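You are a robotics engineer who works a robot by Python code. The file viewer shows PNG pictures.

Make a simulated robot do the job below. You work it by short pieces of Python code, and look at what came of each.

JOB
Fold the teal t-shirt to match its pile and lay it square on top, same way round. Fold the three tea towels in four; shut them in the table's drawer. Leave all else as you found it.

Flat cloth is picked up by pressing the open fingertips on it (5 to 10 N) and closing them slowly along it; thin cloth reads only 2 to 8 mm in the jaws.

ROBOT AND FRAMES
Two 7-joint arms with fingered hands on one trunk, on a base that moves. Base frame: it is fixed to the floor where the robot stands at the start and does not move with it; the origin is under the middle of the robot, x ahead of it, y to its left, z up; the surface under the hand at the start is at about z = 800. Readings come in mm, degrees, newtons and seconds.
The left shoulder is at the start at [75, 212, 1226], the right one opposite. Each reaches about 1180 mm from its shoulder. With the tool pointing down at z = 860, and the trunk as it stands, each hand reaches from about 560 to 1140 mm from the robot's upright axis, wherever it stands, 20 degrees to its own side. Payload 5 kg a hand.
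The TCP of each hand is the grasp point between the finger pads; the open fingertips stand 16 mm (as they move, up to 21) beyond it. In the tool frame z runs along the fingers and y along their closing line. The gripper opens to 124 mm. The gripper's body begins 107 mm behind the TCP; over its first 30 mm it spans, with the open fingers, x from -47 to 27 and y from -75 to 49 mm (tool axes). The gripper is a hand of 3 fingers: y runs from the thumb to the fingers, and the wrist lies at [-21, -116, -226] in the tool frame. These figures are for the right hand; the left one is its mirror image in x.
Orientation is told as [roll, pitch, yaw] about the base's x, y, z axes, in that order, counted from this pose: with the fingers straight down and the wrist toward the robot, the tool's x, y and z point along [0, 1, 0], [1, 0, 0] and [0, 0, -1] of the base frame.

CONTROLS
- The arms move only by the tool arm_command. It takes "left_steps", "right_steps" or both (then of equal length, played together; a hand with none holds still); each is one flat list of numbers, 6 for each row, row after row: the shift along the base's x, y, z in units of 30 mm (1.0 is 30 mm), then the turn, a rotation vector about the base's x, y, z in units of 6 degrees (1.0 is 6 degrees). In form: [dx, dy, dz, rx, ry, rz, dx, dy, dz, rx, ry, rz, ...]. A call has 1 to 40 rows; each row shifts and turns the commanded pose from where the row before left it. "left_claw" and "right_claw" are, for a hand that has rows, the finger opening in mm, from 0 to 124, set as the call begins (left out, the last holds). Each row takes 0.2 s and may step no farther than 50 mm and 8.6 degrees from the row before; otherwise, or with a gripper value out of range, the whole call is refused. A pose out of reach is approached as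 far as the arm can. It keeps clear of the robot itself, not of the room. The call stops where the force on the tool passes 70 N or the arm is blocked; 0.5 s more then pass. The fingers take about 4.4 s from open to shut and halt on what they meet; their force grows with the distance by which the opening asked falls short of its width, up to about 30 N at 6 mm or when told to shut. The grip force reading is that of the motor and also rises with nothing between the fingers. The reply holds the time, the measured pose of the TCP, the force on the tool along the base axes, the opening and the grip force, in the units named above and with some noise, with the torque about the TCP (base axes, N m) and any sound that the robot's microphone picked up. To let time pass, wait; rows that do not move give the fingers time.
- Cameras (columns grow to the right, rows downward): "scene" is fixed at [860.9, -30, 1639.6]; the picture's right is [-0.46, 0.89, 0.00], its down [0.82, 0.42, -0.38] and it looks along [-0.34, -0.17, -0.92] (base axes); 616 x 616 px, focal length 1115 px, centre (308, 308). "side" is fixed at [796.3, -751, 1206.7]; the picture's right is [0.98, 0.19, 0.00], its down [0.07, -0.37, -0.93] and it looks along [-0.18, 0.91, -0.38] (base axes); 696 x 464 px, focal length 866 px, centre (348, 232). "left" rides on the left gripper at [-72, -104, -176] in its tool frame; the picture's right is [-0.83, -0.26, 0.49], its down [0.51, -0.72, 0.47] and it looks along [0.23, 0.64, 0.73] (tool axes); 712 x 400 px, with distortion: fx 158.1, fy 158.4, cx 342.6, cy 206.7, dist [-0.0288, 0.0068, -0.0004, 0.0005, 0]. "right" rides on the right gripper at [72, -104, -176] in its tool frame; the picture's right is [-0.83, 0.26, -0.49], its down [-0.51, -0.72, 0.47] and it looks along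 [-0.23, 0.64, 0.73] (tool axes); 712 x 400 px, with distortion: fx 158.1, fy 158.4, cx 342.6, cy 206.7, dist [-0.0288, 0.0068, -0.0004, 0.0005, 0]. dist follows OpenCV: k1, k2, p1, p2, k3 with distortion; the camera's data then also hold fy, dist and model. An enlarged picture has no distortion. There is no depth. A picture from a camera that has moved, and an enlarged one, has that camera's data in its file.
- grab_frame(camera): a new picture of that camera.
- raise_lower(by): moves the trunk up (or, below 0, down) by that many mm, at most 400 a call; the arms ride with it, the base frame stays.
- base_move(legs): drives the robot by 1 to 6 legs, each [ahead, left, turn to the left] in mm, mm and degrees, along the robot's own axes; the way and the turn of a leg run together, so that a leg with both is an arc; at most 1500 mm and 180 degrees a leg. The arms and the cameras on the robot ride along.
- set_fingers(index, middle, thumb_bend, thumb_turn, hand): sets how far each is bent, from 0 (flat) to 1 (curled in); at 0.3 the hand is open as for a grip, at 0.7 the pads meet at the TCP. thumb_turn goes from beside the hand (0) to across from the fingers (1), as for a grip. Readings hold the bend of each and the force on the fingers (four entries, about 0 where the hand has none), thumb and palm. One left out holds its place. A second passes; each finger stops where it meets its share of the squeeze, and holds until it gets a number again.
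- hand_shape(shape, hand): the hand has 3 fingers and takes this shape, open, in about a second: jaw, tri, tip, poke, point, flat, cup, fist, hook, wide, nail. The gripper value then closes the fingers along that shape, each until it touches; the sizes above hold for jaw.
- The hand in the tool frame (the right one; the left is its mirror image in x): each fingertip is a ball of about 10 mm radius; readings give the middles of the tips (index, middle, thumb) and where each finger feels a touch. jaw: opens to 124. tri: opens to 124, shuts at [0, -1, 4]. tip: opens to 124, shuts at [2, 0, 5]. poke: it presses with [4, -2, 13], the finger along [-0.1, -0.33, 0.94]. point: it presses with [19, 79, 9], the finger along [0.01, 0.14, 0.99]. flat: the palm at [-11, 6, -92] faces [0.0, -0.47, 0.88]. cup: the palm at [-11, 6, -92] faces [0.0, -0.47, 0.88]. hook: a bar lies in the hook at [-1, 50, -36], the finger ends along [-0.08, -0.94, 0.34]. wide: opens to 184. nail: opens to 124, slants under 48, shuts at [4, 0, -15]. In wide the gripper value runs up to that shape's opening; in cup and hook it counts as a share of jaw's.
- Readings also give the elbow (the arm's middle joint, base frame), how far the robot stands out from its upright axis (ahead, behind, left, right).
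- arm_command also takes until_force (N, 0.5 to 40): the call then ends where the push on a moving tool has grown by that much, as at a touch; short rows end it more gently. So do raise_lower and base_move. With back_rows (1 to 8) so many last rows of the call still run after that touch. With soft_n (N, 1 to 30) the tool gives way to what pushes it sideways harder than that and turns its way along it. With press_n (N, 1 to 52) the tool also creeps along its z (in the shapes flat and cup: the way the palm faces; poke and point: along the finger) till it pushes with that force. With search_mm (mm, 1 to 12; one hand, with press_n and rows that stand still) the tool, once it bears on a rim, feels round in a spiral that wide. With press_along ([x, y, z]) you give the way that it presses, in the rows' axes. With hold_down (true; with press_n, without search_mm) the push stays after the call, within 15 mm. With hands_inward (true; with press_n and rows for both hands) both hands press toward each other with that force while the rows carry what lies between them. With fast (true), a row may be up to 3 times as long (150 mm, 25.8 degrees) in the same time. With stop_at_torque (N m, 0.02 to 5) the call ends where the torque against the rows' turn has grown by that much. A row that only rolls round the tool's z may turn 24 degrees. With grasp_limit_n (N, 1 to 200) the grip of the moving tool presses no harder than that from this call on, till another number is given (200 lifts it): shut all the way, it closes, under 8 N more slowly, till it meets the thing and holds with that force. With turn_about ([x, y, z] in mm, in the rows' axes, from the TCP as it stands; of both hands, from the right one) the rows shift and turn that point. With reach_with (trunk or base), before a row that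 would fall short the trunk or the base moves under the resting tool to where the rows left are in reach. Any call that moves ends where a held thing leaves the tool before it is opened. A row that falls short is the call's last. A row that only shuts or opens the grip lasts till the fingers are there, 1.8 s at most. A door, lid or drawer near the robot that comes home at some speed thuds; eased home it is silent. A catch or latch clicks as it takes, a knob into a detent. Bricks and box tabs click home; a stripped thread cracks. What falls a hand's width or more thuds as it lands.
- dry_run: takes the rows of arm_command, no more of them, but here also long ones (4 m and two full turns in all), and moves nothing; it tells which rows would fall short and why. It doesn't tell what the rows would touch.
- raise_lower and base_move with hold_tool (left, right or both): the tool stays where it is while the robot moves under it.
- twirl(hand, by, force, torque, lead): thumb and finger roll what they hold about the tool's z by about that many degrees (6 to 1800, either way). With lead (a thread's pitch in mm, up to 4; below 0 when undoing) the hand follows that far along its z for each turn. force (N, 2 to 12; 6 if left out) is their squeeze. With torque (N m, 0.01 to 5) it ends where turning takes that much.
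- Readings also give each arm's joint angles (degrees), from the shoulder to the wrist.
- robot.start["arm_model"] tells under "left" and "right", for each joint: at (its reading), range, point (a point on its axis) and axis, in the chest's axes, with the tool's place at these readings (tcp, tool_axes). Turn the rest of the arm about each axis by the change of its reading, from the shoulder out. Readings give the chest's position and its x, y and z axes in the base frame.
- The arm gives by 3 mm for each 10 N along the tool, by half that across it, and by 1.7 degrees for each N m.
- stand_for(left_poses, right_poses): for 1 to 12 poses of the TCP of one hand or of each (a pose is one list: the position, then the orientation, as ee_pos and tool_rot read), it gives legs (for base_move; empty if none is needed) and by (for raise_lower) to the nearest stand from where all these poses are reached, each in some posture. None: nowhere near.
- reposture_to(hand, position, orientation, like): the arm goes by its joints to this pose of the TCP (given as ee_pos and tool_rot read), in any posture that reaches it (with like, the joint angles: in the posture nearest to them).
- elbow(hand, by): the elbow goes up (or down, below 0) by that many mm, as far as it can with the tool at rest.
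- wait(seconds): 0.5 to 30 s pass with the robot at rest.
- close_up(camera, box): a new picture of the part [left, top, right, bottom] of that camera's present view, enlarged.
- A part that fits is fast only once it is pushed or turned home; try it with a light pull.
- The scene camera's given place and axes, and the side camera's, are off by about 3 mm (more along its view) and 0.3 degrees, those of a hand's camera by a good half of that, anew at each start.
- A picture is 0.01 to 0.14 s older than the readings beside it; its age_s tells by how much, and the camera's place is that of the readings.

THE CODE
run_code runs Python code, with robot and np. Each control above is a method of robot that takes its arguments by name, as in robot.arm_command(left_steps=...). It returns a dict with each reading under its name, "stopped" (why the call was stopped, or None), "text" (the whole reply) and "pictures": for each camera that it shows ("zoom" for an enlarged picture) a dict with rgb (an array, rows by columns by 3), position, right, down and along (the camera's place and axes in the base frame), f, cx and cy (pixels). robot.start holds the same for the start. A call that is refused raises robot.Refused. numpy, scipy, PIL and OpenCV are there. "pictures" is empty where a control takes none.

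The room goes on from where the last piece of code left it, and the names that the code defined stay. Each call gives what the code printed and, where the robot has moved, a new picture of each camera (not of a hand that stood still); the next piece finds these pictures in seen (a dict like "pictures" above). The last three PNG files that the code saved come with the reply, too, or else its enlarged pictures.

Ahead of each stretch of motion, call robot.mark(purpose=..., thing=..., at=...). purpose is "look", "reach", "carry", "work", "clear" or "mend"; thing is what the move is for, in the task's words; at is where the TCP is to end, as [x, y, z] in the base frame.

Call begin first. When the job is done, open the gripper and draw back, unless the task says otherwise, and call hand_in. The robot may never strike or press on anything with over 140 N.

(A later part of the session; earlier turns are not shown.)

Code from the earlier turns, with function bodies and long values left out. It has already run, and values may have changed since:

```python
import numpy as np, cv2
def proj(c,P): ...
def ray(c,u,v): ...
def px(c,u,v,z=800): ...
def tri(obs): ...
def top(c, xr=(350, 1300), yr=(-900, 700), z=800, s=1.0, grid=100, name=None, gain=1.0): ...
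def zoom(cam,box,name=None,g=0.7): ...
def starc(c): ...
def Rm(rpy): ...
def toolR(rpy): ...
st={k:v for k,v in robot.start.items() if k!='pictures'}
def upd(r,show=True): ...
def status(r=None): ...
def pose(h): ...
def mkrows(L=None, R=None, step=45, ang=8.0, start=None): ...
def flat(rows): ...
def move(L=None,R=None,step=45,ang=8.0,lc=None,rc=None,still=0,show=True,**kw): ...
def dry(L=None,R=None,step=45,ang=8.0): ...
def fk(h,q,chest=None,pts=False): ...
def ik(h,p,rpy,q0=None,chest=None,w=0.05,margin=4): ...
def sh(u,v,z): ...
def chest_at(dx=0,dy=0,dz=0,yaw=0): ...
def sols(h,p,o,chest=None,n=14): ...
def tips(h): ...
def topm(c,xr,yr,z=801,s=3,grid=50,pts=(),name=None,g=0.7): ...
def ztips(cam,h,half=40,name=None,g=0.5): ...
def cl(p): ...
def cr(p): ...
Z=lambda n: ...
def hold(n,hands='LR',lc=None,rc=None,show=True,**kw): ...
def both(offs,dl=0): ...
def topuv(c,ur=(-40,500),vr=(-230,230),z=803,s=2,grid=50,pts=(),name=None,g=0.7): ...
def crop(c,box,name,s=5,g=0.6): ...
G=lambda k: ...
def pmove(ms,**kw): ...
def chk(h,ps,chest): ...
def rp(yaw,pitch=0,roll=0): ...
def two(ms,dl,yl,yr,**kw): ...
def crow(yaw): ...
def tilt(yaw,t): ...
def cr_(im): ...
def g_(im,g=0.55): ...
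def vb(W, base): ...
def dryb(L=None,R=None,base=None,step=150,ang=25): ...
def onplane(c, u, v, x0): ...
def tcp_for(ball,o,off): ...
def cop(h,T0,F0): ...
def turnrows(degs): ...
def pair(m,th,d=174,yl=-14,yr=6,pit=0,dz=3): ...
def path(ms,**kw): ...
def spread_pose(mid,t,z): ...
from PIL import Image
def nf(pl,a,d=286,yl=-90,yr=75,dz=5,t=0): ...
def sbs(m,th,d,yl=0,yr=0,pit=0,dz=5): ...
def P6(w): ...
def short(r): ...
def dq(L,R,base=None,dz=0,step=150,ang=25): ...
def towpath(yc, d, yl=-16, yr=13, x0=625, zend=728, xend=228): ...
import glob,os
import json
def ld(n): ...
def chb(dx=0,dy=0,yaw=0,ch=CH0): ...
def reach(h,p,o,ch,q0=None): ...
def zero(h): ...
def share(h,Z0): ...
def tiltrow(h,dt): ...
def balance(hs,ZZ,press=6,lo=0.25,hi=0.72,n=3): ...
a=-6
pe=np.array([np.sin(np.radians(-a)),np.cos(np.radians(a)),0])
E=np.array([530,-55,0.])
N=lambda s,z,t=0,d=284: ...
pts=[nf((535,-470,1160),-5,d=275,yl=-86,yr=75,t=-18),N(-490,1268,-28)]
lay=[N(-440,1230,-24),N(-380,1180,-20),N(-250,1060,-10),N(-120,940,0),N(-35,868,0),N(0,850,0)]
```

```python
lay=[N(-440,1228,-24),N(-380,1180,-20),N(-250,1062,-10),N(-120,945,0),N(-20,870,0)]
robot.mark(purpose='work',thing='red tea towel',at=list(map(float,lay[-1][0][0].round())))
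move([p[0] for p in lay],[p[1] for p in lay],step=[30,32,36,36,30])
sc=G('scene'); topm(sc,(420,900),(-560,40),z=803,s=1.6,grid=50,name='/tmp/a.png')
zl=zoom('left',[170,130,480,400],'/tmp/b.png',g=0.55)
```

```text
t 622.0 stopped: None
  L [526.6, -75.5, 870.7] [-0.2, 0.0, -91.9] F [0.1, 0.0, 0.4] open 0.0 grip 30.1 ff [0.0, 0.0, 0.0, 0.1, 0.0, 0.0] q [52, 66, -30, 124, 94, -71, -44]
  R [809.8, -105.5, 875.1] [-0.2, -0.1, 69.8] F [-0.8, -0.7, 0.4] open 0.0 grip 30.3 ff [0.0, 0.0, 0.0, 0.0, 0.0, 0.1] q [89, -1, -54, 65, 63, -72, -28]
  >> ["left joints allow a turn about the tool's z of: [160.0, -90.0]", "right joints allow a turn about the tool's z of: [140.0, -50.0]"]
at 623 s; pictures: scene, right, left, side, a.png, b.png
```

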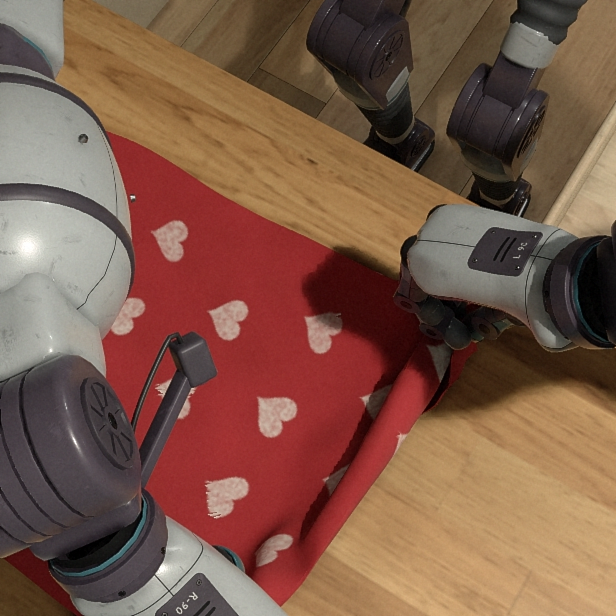

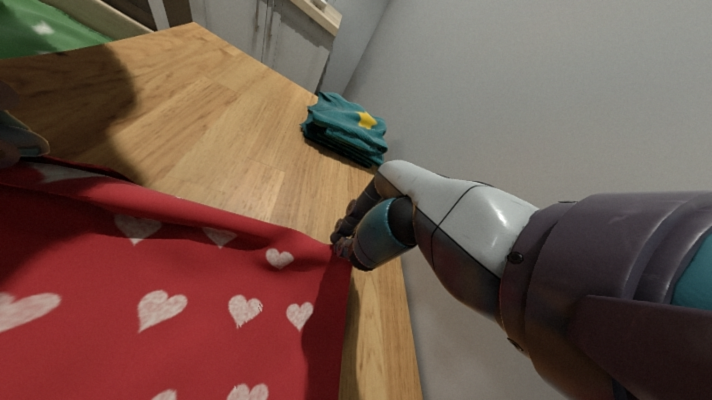

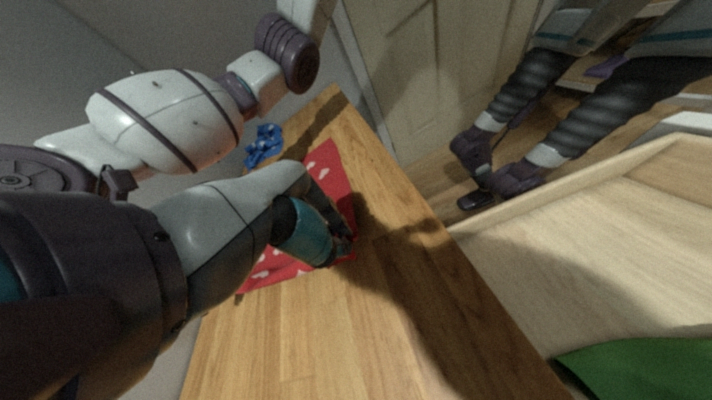

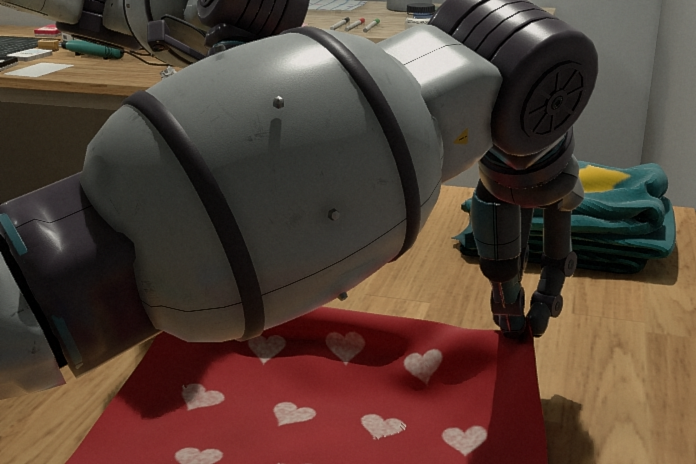

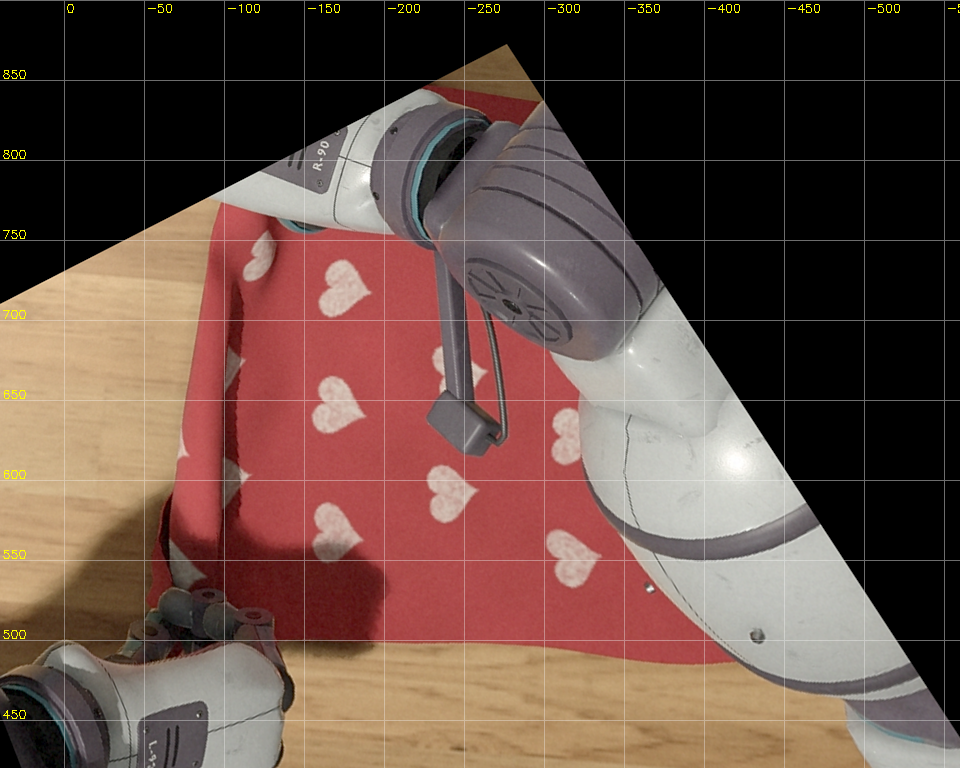

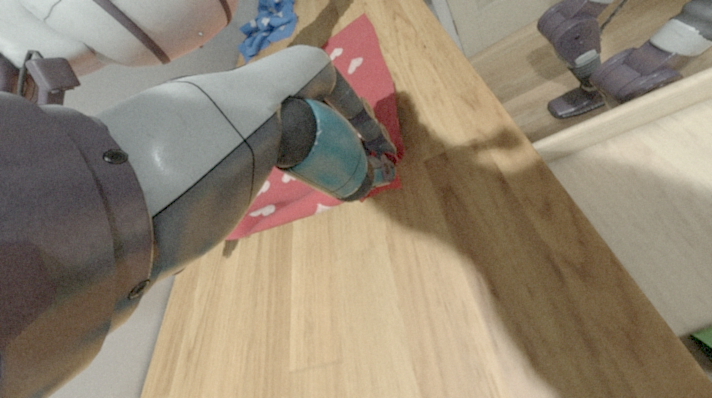

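```python
print('trailing near corner',px(zl,363,13,802))
robot.mark(purpose='reach',thing='red tea towel',at=[515,-250,865])
pl,_=pose('left'); pr,_=pose('right')
move([(pl+[0,6,12],None),((517,-250,875),(0,0,-92))],[(pr+[0,6,12],None),((815,-282,880),(0,0,78))],step=[4,40],lc=48,rc=48)
zl=zoom('left',[200,100,520,400]); zr=zoom('right',[0,60,420,400])
topm(zl,(420,900),(-580,20),z=802,s=1.8,grid=20,name='/tmp/a.png',pts=[t[:2] for t in tips('left')])
topm(zr,(420,900),(-580,20),z=802,s=1.8,grid=20,name='/tmp/b.png',pts=[t[:2] for t in tips('right')])
```

```text
trailing near corner [ 481.3 -465.5  802. ]
t 625.5 stopped: None
  L [517.3, -251.0, 875.2] [-0.1, -0.2, -92.0] F [-0.3, 0.3, 0.4] open 47.8 grip 0.0 ff [0.0, 0.0, 0.1, 0.1, 0.0, 0.1] q [64, 45, -42, 126, 77, -78, -24]
  R [815.3, -282.4, 879.8] [0.1, 0.1, 77.9] F [-0.3, -0.6, 0.4] open 45.9 grip 0.1 ff [0.1, 0.0, 0.1, 0.0, 0.0, 0.0] q [89, 13, -51, 68, 77, -78, -45]
  >> ["left joints allow a turn about the tool's z of: [180.0, -90.0]", "right joints allow a turn about the tool's z of: [130.0, -70.0]"]
at 625 s; pictures: scene, right, left, side, a.png, b.png
```

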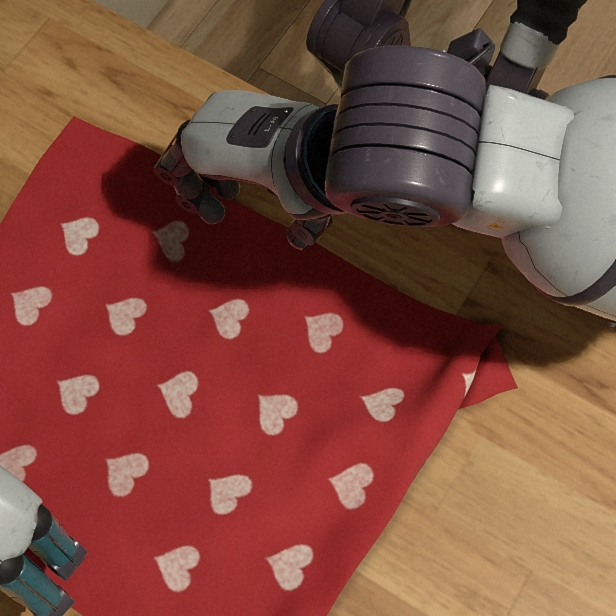

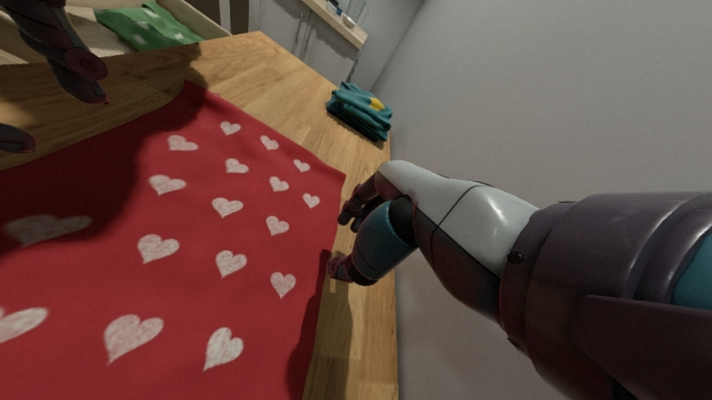

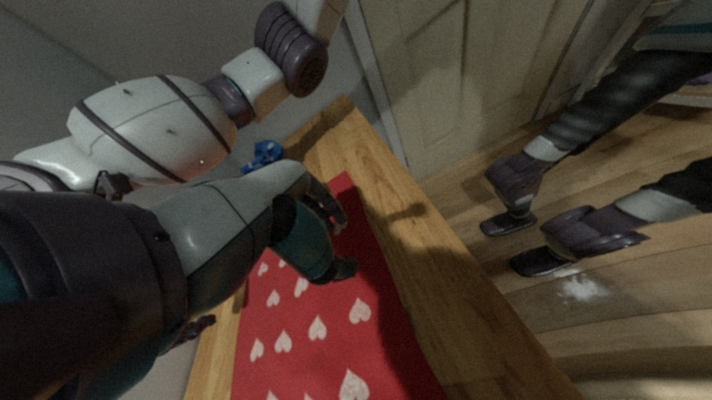

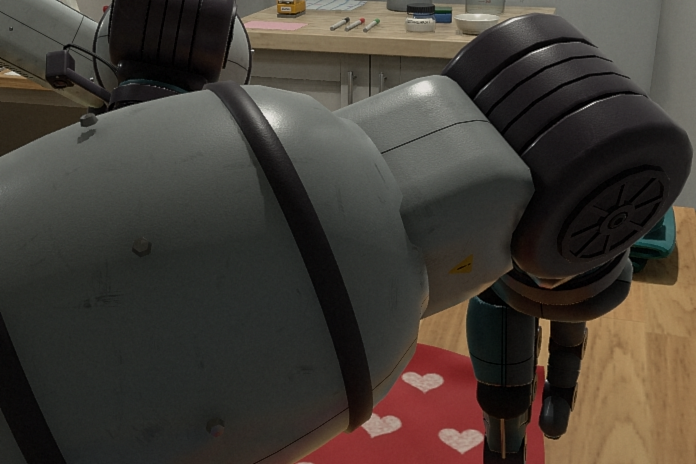

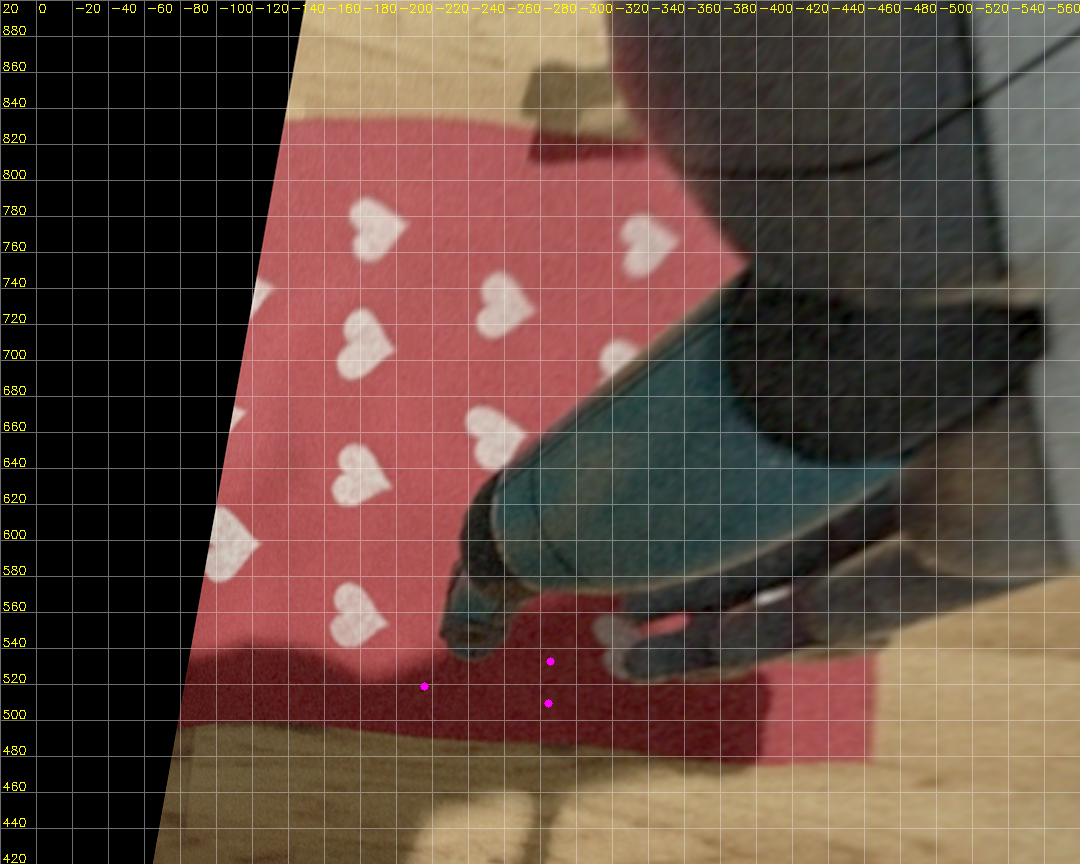

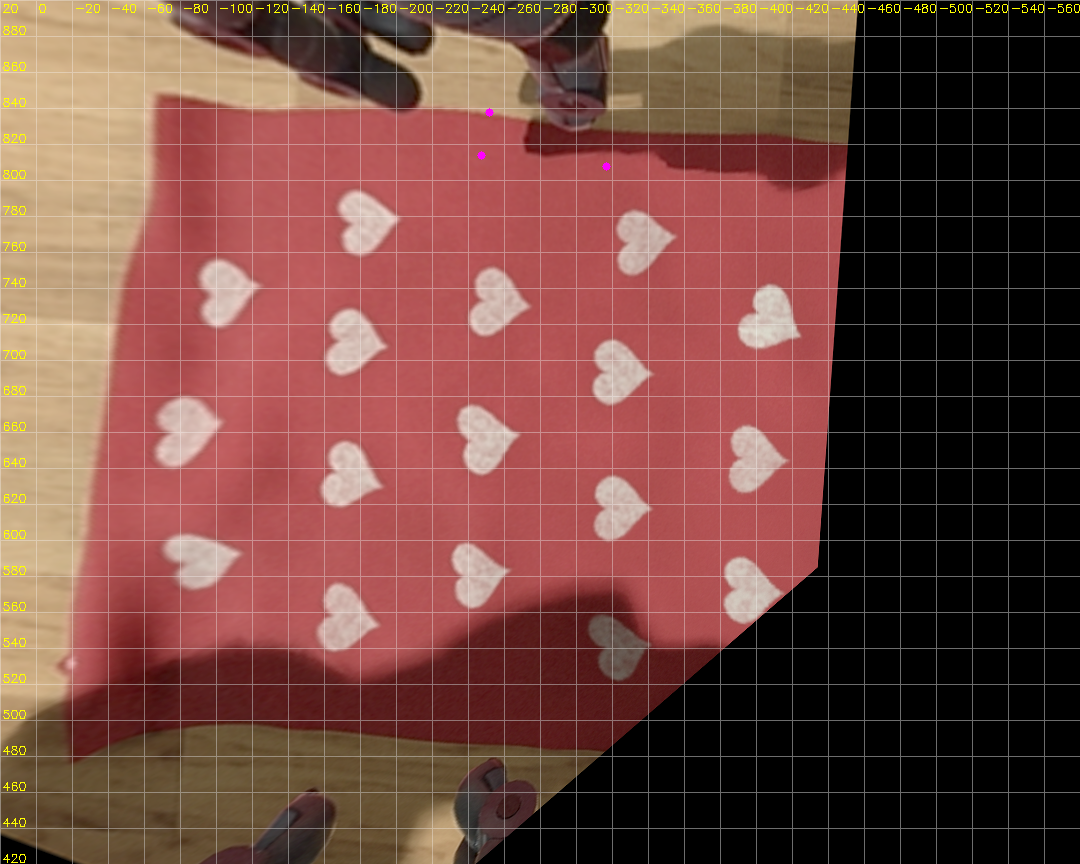

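```python
fs=[f[:-5] for f in sorted(os.listdir('pics')) if f.endswith('zoom.json') and json.load(open('pics/'+f))['position'][2]>1330]; print(fs[-4:])
def plane(c,P0,a,sr,zr_,s=2.0,off=0):
    e=np.array([np.cos(np.radians(a)),np.sin(np.radians(a)),0]); n=np.array([-e[1],e[0],0])
    us=np.arange(sr[0],sr[1],1/s); zs=np.arange(zr_[1],zr_[0],-1/s); Zg,U=np.meshgrid(zs,us,indexing='ij')
    P=np.array([P0[0],P0[1],0])+U[...,None]*e+off*n+Zg[...,None]*np.array([0,0,1])
    uv=np.nan_to_num(proj(c,P),nan=-1e3).astype(np.float32); im=cv2.remap(np.ascontiguousarray(c['rgb']),uv[...,0],uv[...,1],cv2.INTER_CUBIC)
    im=np.clip(255*(im/255.)**0.5,0,255).astype(np.uint8)
    for z in range(int(np.ceil(zr_[0]/50)*50),zr_[1]+1,50):
        r_=int((zr_[1]-z)*s); cv2.line(im,(0,r_),(14,r_),(255,255,0),1); cv2.putText(im,str(z),(16,r_+4),0,0.4,(255,255,0),1)
    return im
A=plane(ld(fs[-2]),(480.6,-541.3),-6,(-60,360),(780,1300),s=1.6,off=12); B=plane(ld(fs[-1]),(480.6,-541.3),-6,(-60,360),(780,1300),s=1.6,off=-8)
Image.fromarray(np.hstack([A,B])).save('/tmp/a.png')
sc=G('scene'); topm(sc,(440,880),(-520,40),z=802,s=1.9,grid=20,name='/tmp/b.png'); zs=zoom('scene',[420,290,560,430],'/tmp/c.png',g=0.5)
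```

```text
['738_zoom', '878_zoom', '896_zoom', '897_zoom']
at 625 s; pictures: a.png, b.png, c.png
```

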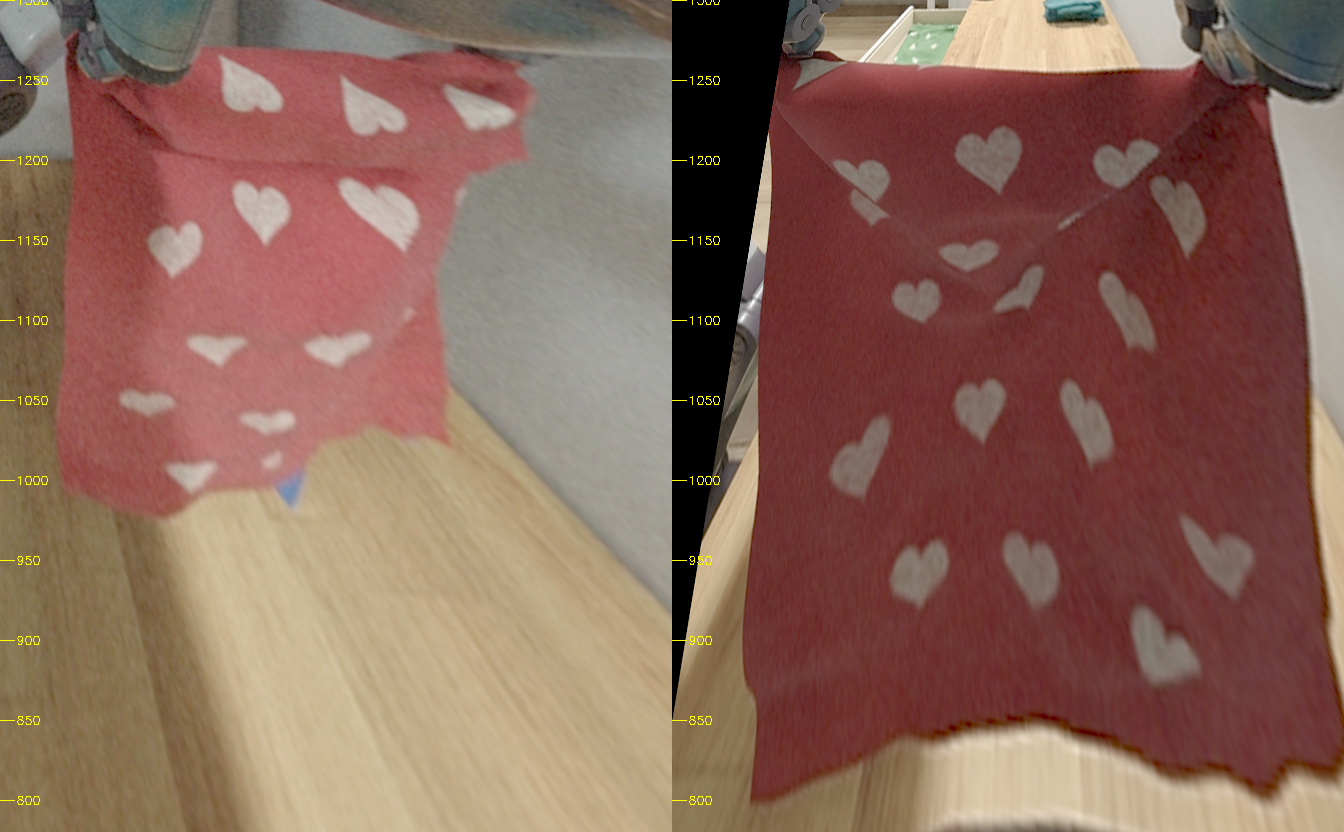

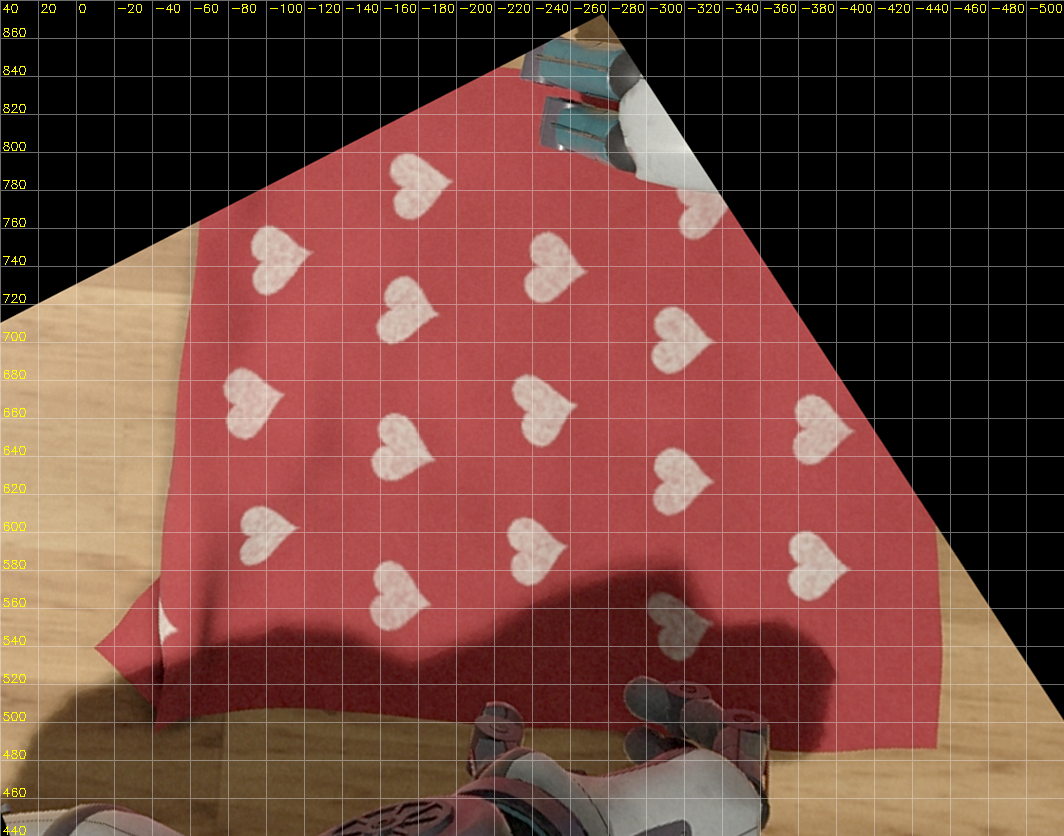

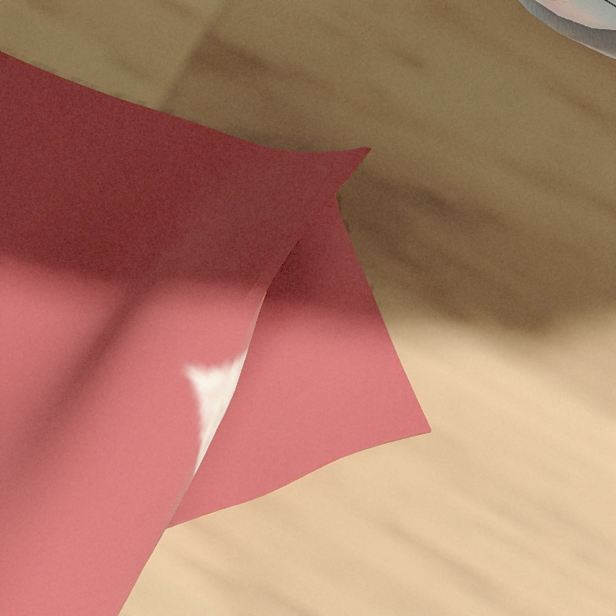

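```python
robot.mark(purpose='reach',thing='red tea towel',at=[512,-200,815])
WL=[((512,-200,840),tilt(-93,-0.4)),((512,-200,820),None)]; WR=[((812,-209,845),tilt(85,-0.4)),((812,-209,825),None)]
print(dq(WL,WR))
move(WL,WR,step=[30,14],show=False)
ZZ={h:zero(h) for h in ('left','right')}
r=hold(5,press_n=6)
ok=balance(['left','right'],ZZ,n=0)
```

```text
['every row is in reach']
  >> ["left joints allow a turn about the tool's z of: [180.0, -110.0]", "right joints allow a turn about the tool's z of: [150.0, -40.0]"]
t 628.9 stopped: None
  L [511.1, -199.4, 814.2] [0.1, -0.1, -93.0] F [-1.1, 0.0, 6.9] open 48.1 grip 0.0 ff [0.1, 0.0, 0.0, 0.1, 0.1, 0.0] q [56, 51, -40, 124, 78, -72, -34]
  R [812.1, -207.6, 820.7] [-0.2, -0.4, 85.1] F [0.5, -0.7, 5.4] open 48.3 grip 0.2 ff [0.0, 0.0, 0.1, 0.1, 0.0, 0.0] q [88, 5, -54, 60, 77, -75, -53]
thumb share {'left': 1.0, 'right': 0.84}
at 629 s; pictures: scene, right, left, side
```

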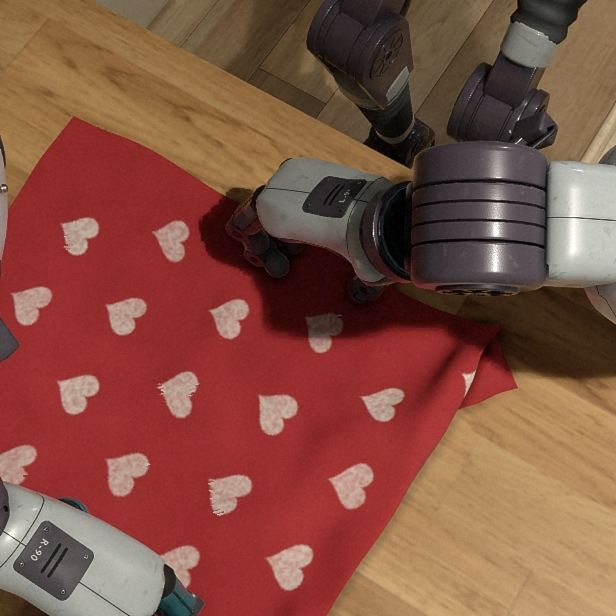

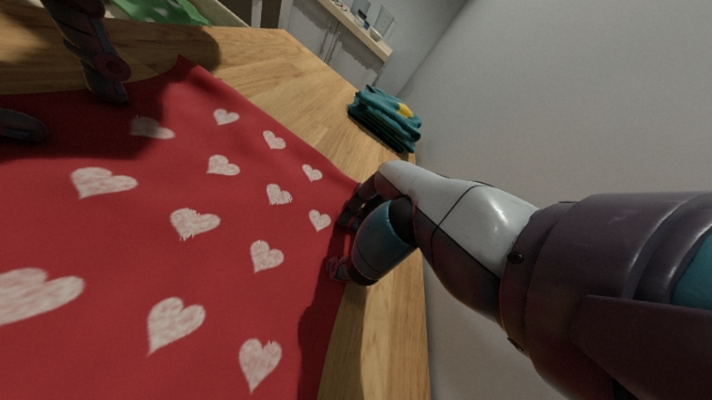

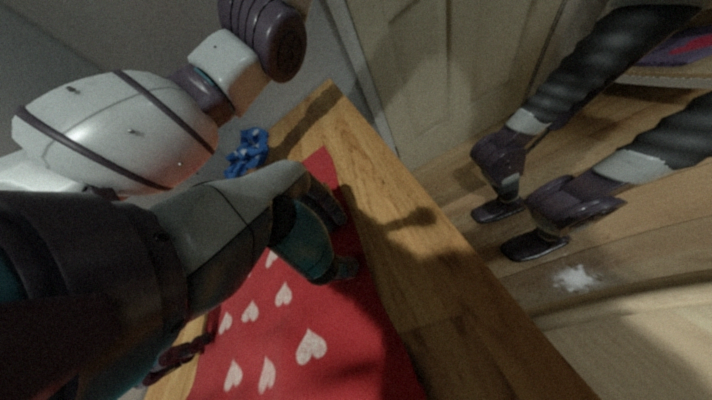

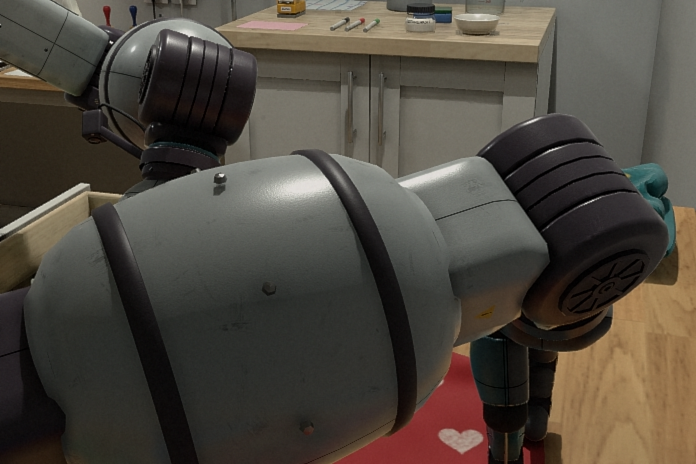

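```python
ok=balance(['left','right'],ZZ,hi=0.75); status()
if ok:
    robot.mark(purpose='work',thing='red tea towel',at=[512,-190,880])
    r=hold(10,lc=0,rc=0,press_n=6); print(st['left_fingertips'],st['right_fingertips'])
    zl=zoom('left',[300,190,410,300],'/tmp/a.png',g=0.55); zr=zoom('right',[270,190,380,300],'/tmp/b.png',g=0.55)
```

```text
thumb share {'left': 1.0, 'right': 0.84}
thumb share {'left': 0.27, 'right': 0.09}
thumb share {'left': 0.02, 'right': 0.57}
thumb share {'left': 0.51, 'right': 0.92}
t 632.3 stopped: None
  L [511.1, -199.7, 814.5] [0.1, -0.4, -93.0] F [0.6, 0.2, 6.7] open 47.0 grip 0.1 ff [0.1, 0.1, 0.0, 0.1, 0.0, 0.1] q [56, 51, -40, 124, 78, -72, -34]
  R [811.9, -207.5, 821.0] [-0.3, -0.1, 85.0] F [0.1, 0.0, 6.9] open 46.7 grip 0.0 ff [0.0, 0.0, 0.0, 0.0, 0.0, 0.0] q [88, 5, -54, 60, 77, -75, -53]
at 632 s; pictures: scene, side
```

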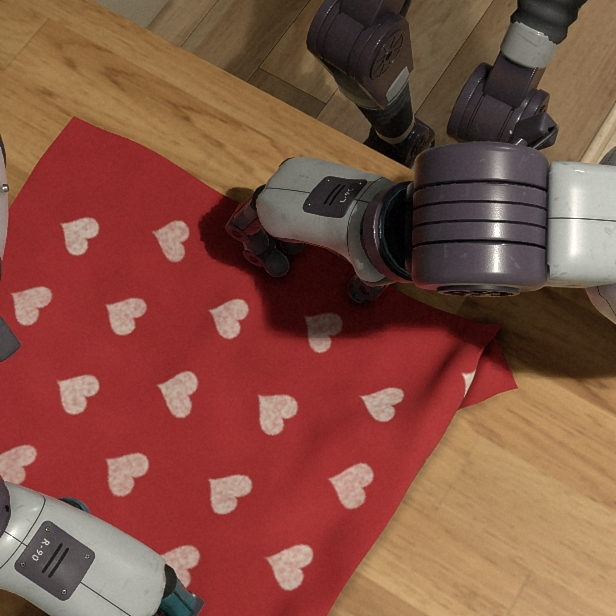

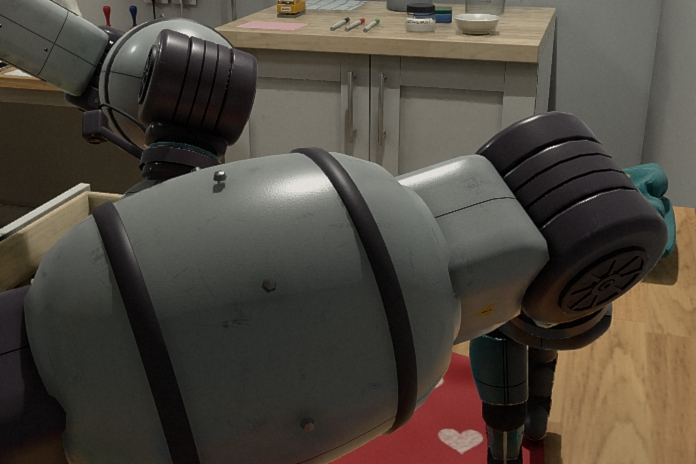

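```python
robot.mark(purpose='work',thing='red tea towel',at=[512,-190,880])
r=hold(10,lc=0,rc=0,press_n=7); print(st['left_fingertips'],st['right_fingertips'])
zl=zoom('left',[300,190,410,300],'/tmp/a.png',g=0.55); zr=zoom('right',[270,190,380,300],'/tmp/b.png',g=0.55)
sc=G('scene'); topm(sc,(440,880),(-520,40),z=802,s=1.9,grid=20,name='/tmp/c.png')
```

```text
t 636.6 stopped: None
  L [511.1, -199.8, 812.8] [0.0, -0.3, -93.1] F [-0.4, 0.1, 6.9] open 0.0 grip 29.5 ff [0.1, 0.0, 0.0, 0.0, 0.1, 0.0] q [56, 51, -40, 124, 78, -72, -34]
  R [812.8, -207.7, 820.5] [-0.3, -0.3, 85.0] F [0.4, -1.3, 7.2] open 0.0 grip 29.9 ff [0.1, 0.0, 0.0, 0.0, 3.1, 0.1] q [88, 5, -54, 60, 77, -75, -53]
[[-9.6, 0.5, 4.4], [15.8, 4.3, 3.8], [3.8, -1.9, 0.9]] [[8.4, 4.1, 4.9], [-11.7, 2.8, 4.7], [1.1, -13.4, 3.3]]
at 637 s; pictures: scene, right, left, side, a.png, b.png, c.png
```

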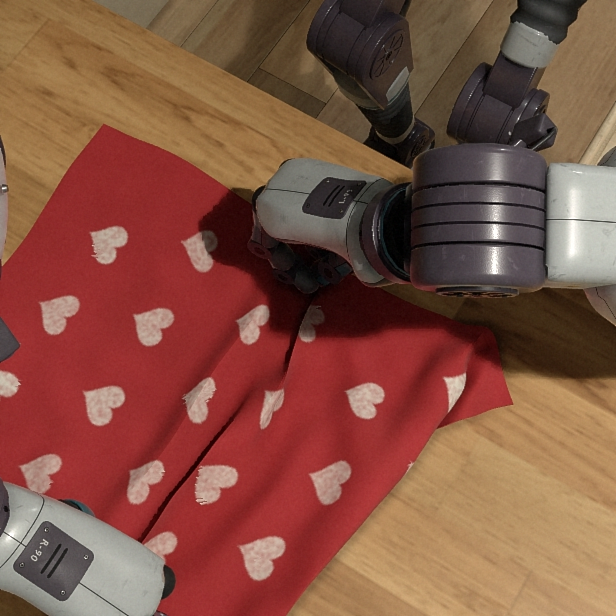

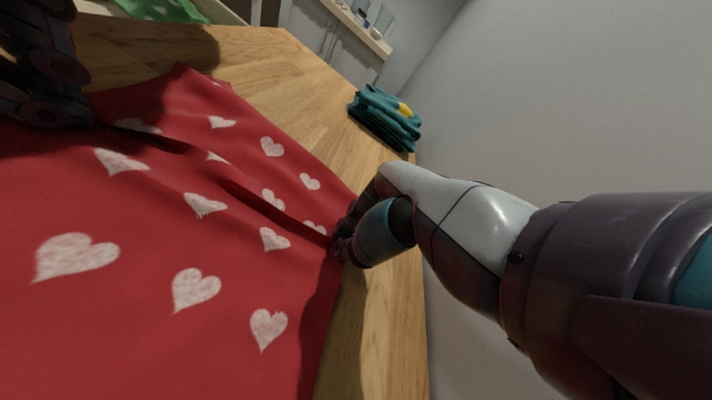

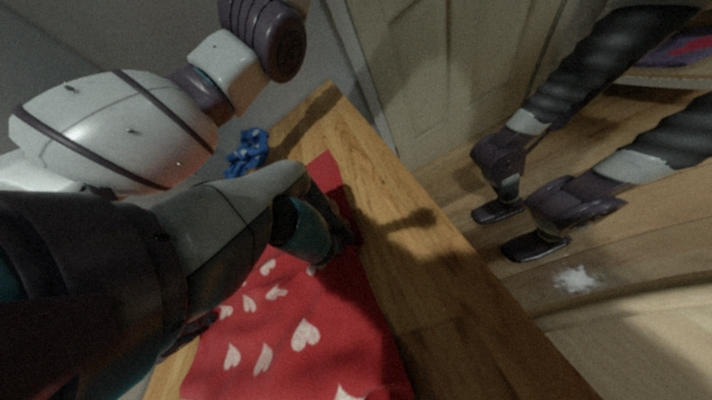

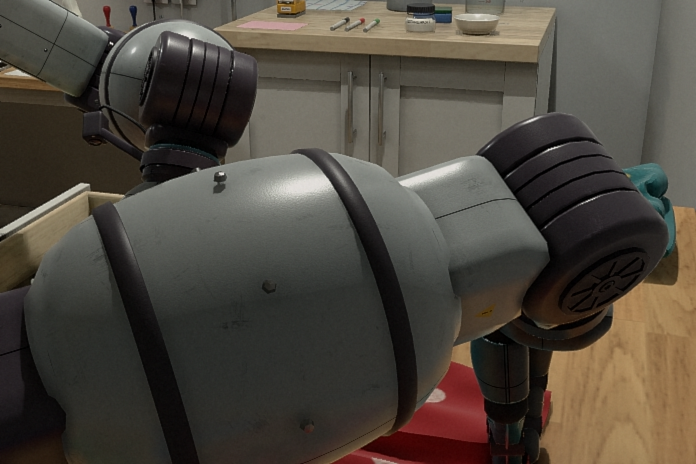

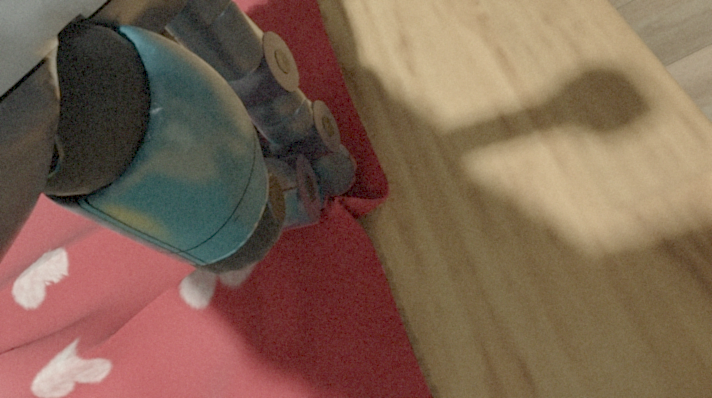

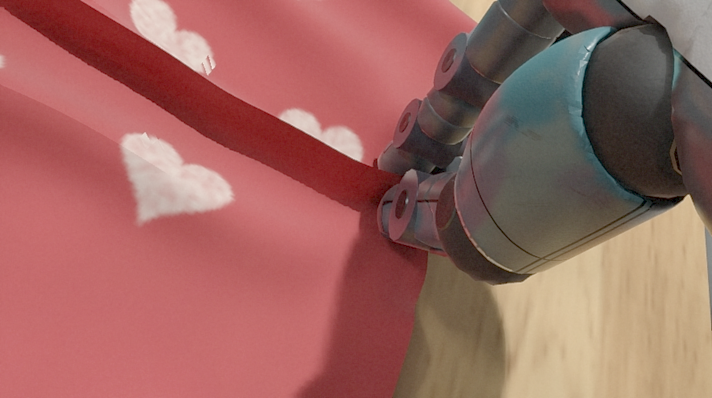

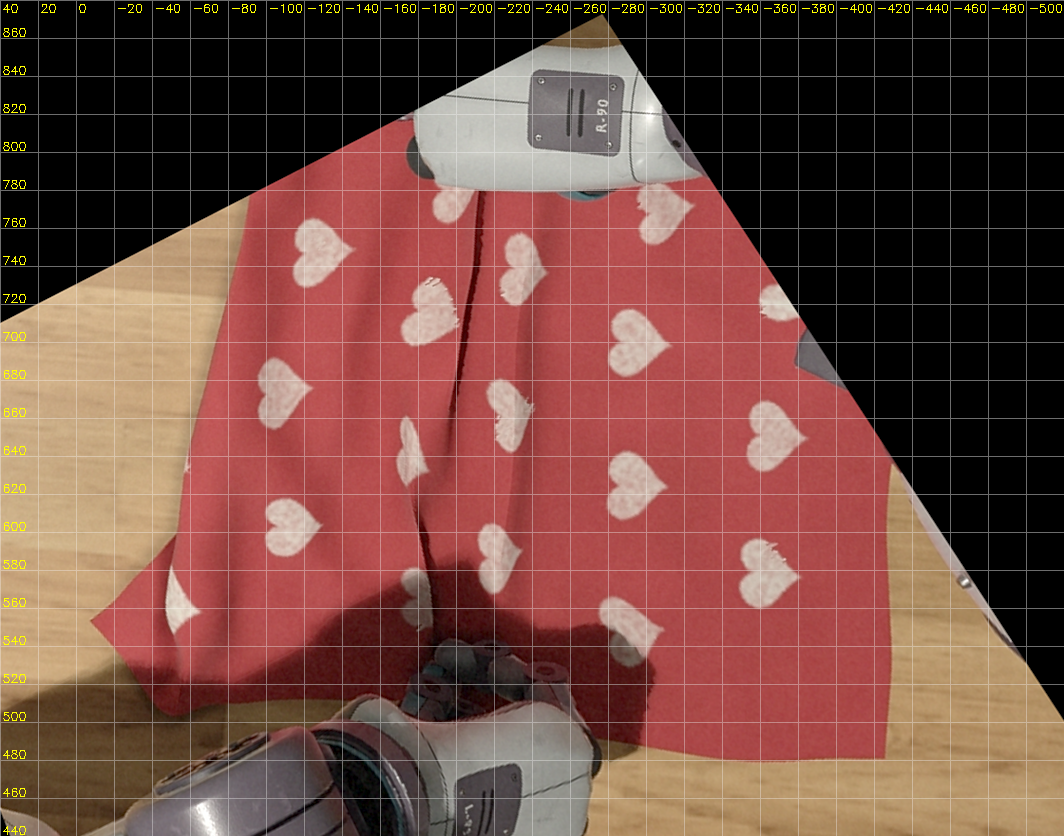

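```python
move([((511,-200,838),None)],None,step=13)
print(st['left_fingertips'])
zl=zoom('left',[300,190,410,300],'/tmp/a.png',g=0.55); zr=zoom('right',[0,40,240,240],'/tmp/b.png',g=0.55)
topm(zl,(450,620),(-290,-110),z=803,s=4,grid=20,name='/tmp/c.png',pts=[t[:2] for t in tips('left')],g=0.5)
```

```text
t 637.5 stopped: None
  L [511.0, -199.2, 835.4] [0.1, -0.2, -93.1] F [-0.6, 0.2, 0.4] open 0.0 grip 29.7 ff [0.0, 0.1, 0.0, 0.0, 0.1, 0.0] q [57, 52, -40, 125, 80, -73, -32]
  R [812.9, -207.7, 820.5] [-0.3, -0.3, 85.0] F [-0.2, -1.5, 7.6] open 0.0 grip 29.7 ff [0.0, 0.0, 0.1, 0.0, 3.3, 0.0] q [88, 5, -54, 60, 77, -75, -53]
  >> ["left joints allow a turn about the tool's z of: [180.0, -100.0]"]
[[-9.6, 0.5, 4.4], [15.8, 4.3, 3.8], [2.9, -2.3, 1.1]]
at 638 s; pictures: scene, left, side, a.png, b.png, c.png
```

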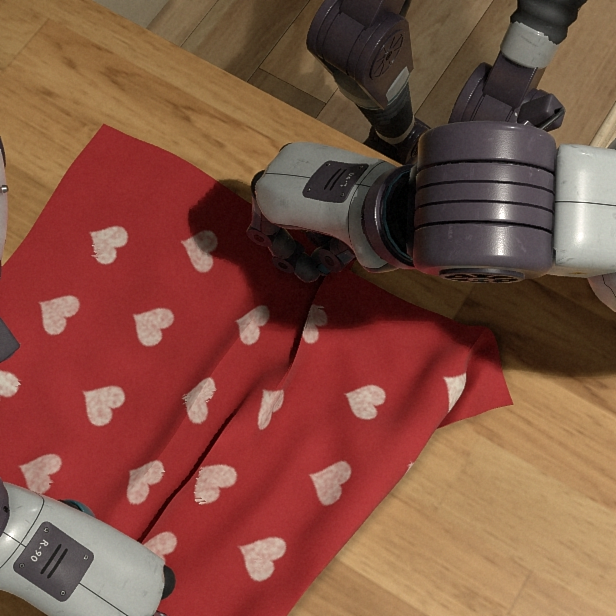

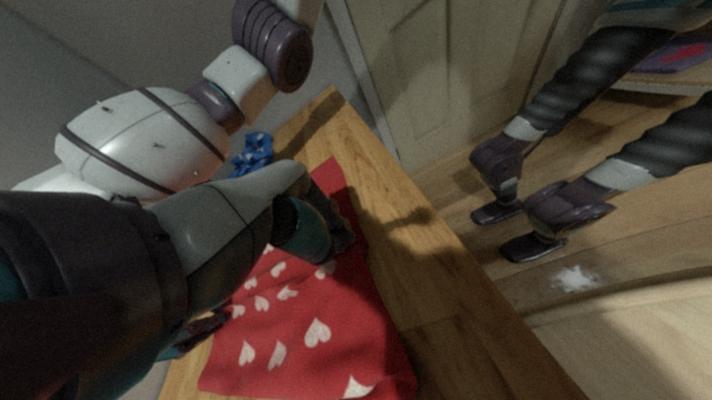

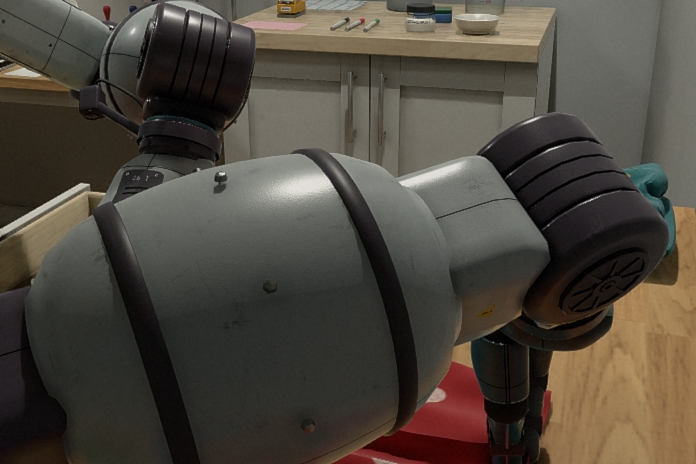

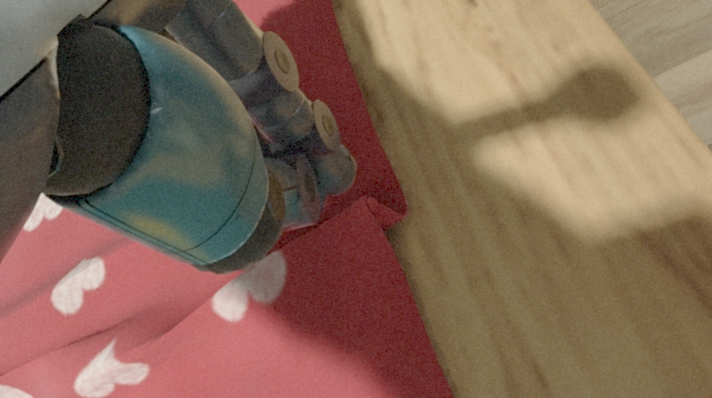

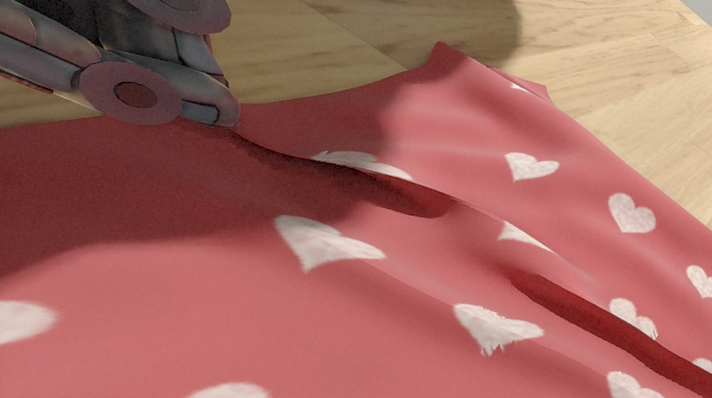

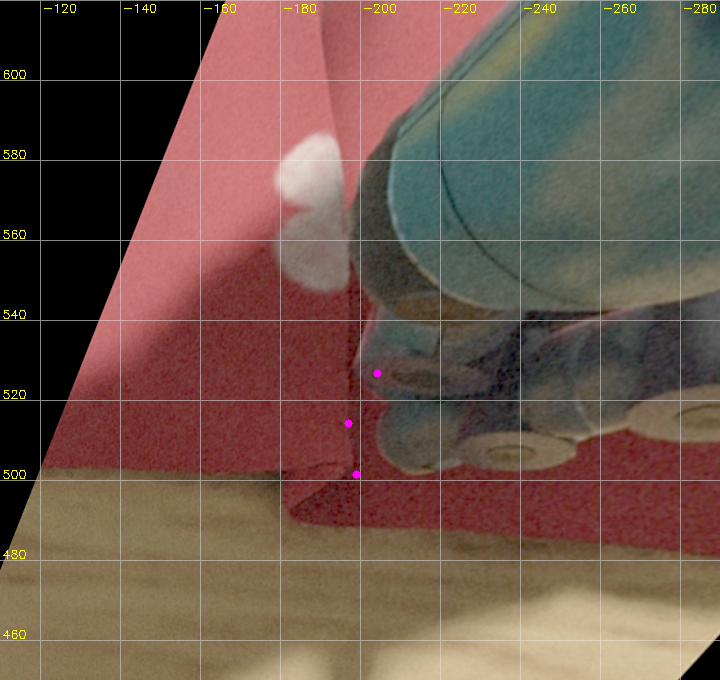

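```python
robot.mark(purpose='mend',thing='red tea towel',at=[516,-191,814])
move([((516,-191,836),tilt(-93,-1.3)),((516,-191,819),None)],None,step=[2.2,12],lc=36,show=False)
r=hold(4,'L',press_n=9)
r=hold(8,'L',lc=0,press_n=9); print(st['left_fingertips'])
zl=zoom('left',[300,190,410,300],'/tmp/a.png',g=0.55); zr=zoom('right',[0,40,240,240],'/tmp/b.png',g=0.55)
sc=G('scene'); topm(sc,(440,880),(-520,40),z=802,s=1.9,grid=20,name='/tmp/c.png')
```

```text
>> ["left joints allow a turn about the tool's z of: [180.0, -110.0]"]
t 640.7 stopped: None
  L [516.1, -191.7, 814.4] [0.3, -1.0, -93.0] F [-0.6, -0.3, 9.3] open 35.6 grip 0.1 ff [0.0, 0.0, 0.1, 0.0, 0.1, 0.0] q [55, 52, -39, 124, 80, -71, -35]
  R [812.8, -207.7, 820.5] [-0.3, -0.3, 85.0] F [0.9, -1.0, 7.1] open 0.0 grip 30.5 ff [0.0, 0.0, 0.0, 0.0, 3.2, 0.0] q [88, 5, -54, 60, 77, -75, -53]
t 644.5 stopped: None
  L [515.8, -191.8, 813.1] [0.3, -1.2, -93.1] F [-1.0, -0.3, 9.1] open 0.0 grip 29.8 ff [0.1, 0.1, 0.0, 0.0, 0.0, 0.0] q [55, 52, -39, 123, 80, -71, -36]
  R [812.7, -207.6, 820.5] [-0.4, -0.3, 85.0] F [0.8, -1.0, 6.8] open 0.0 grip 30.1 ff [0.0, 0.1, 0.0, 0.0, 2.9, 0.0] q [88, 5, -54, 60, 77, -75, -53]
[[-8.5, -1.0, 3.6], [16.4, -3.0, 3.2], [2.6, -11.6, 2.2]]
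at 645 s; pictures: scene, left, side, a.png, b.png, c.png
```

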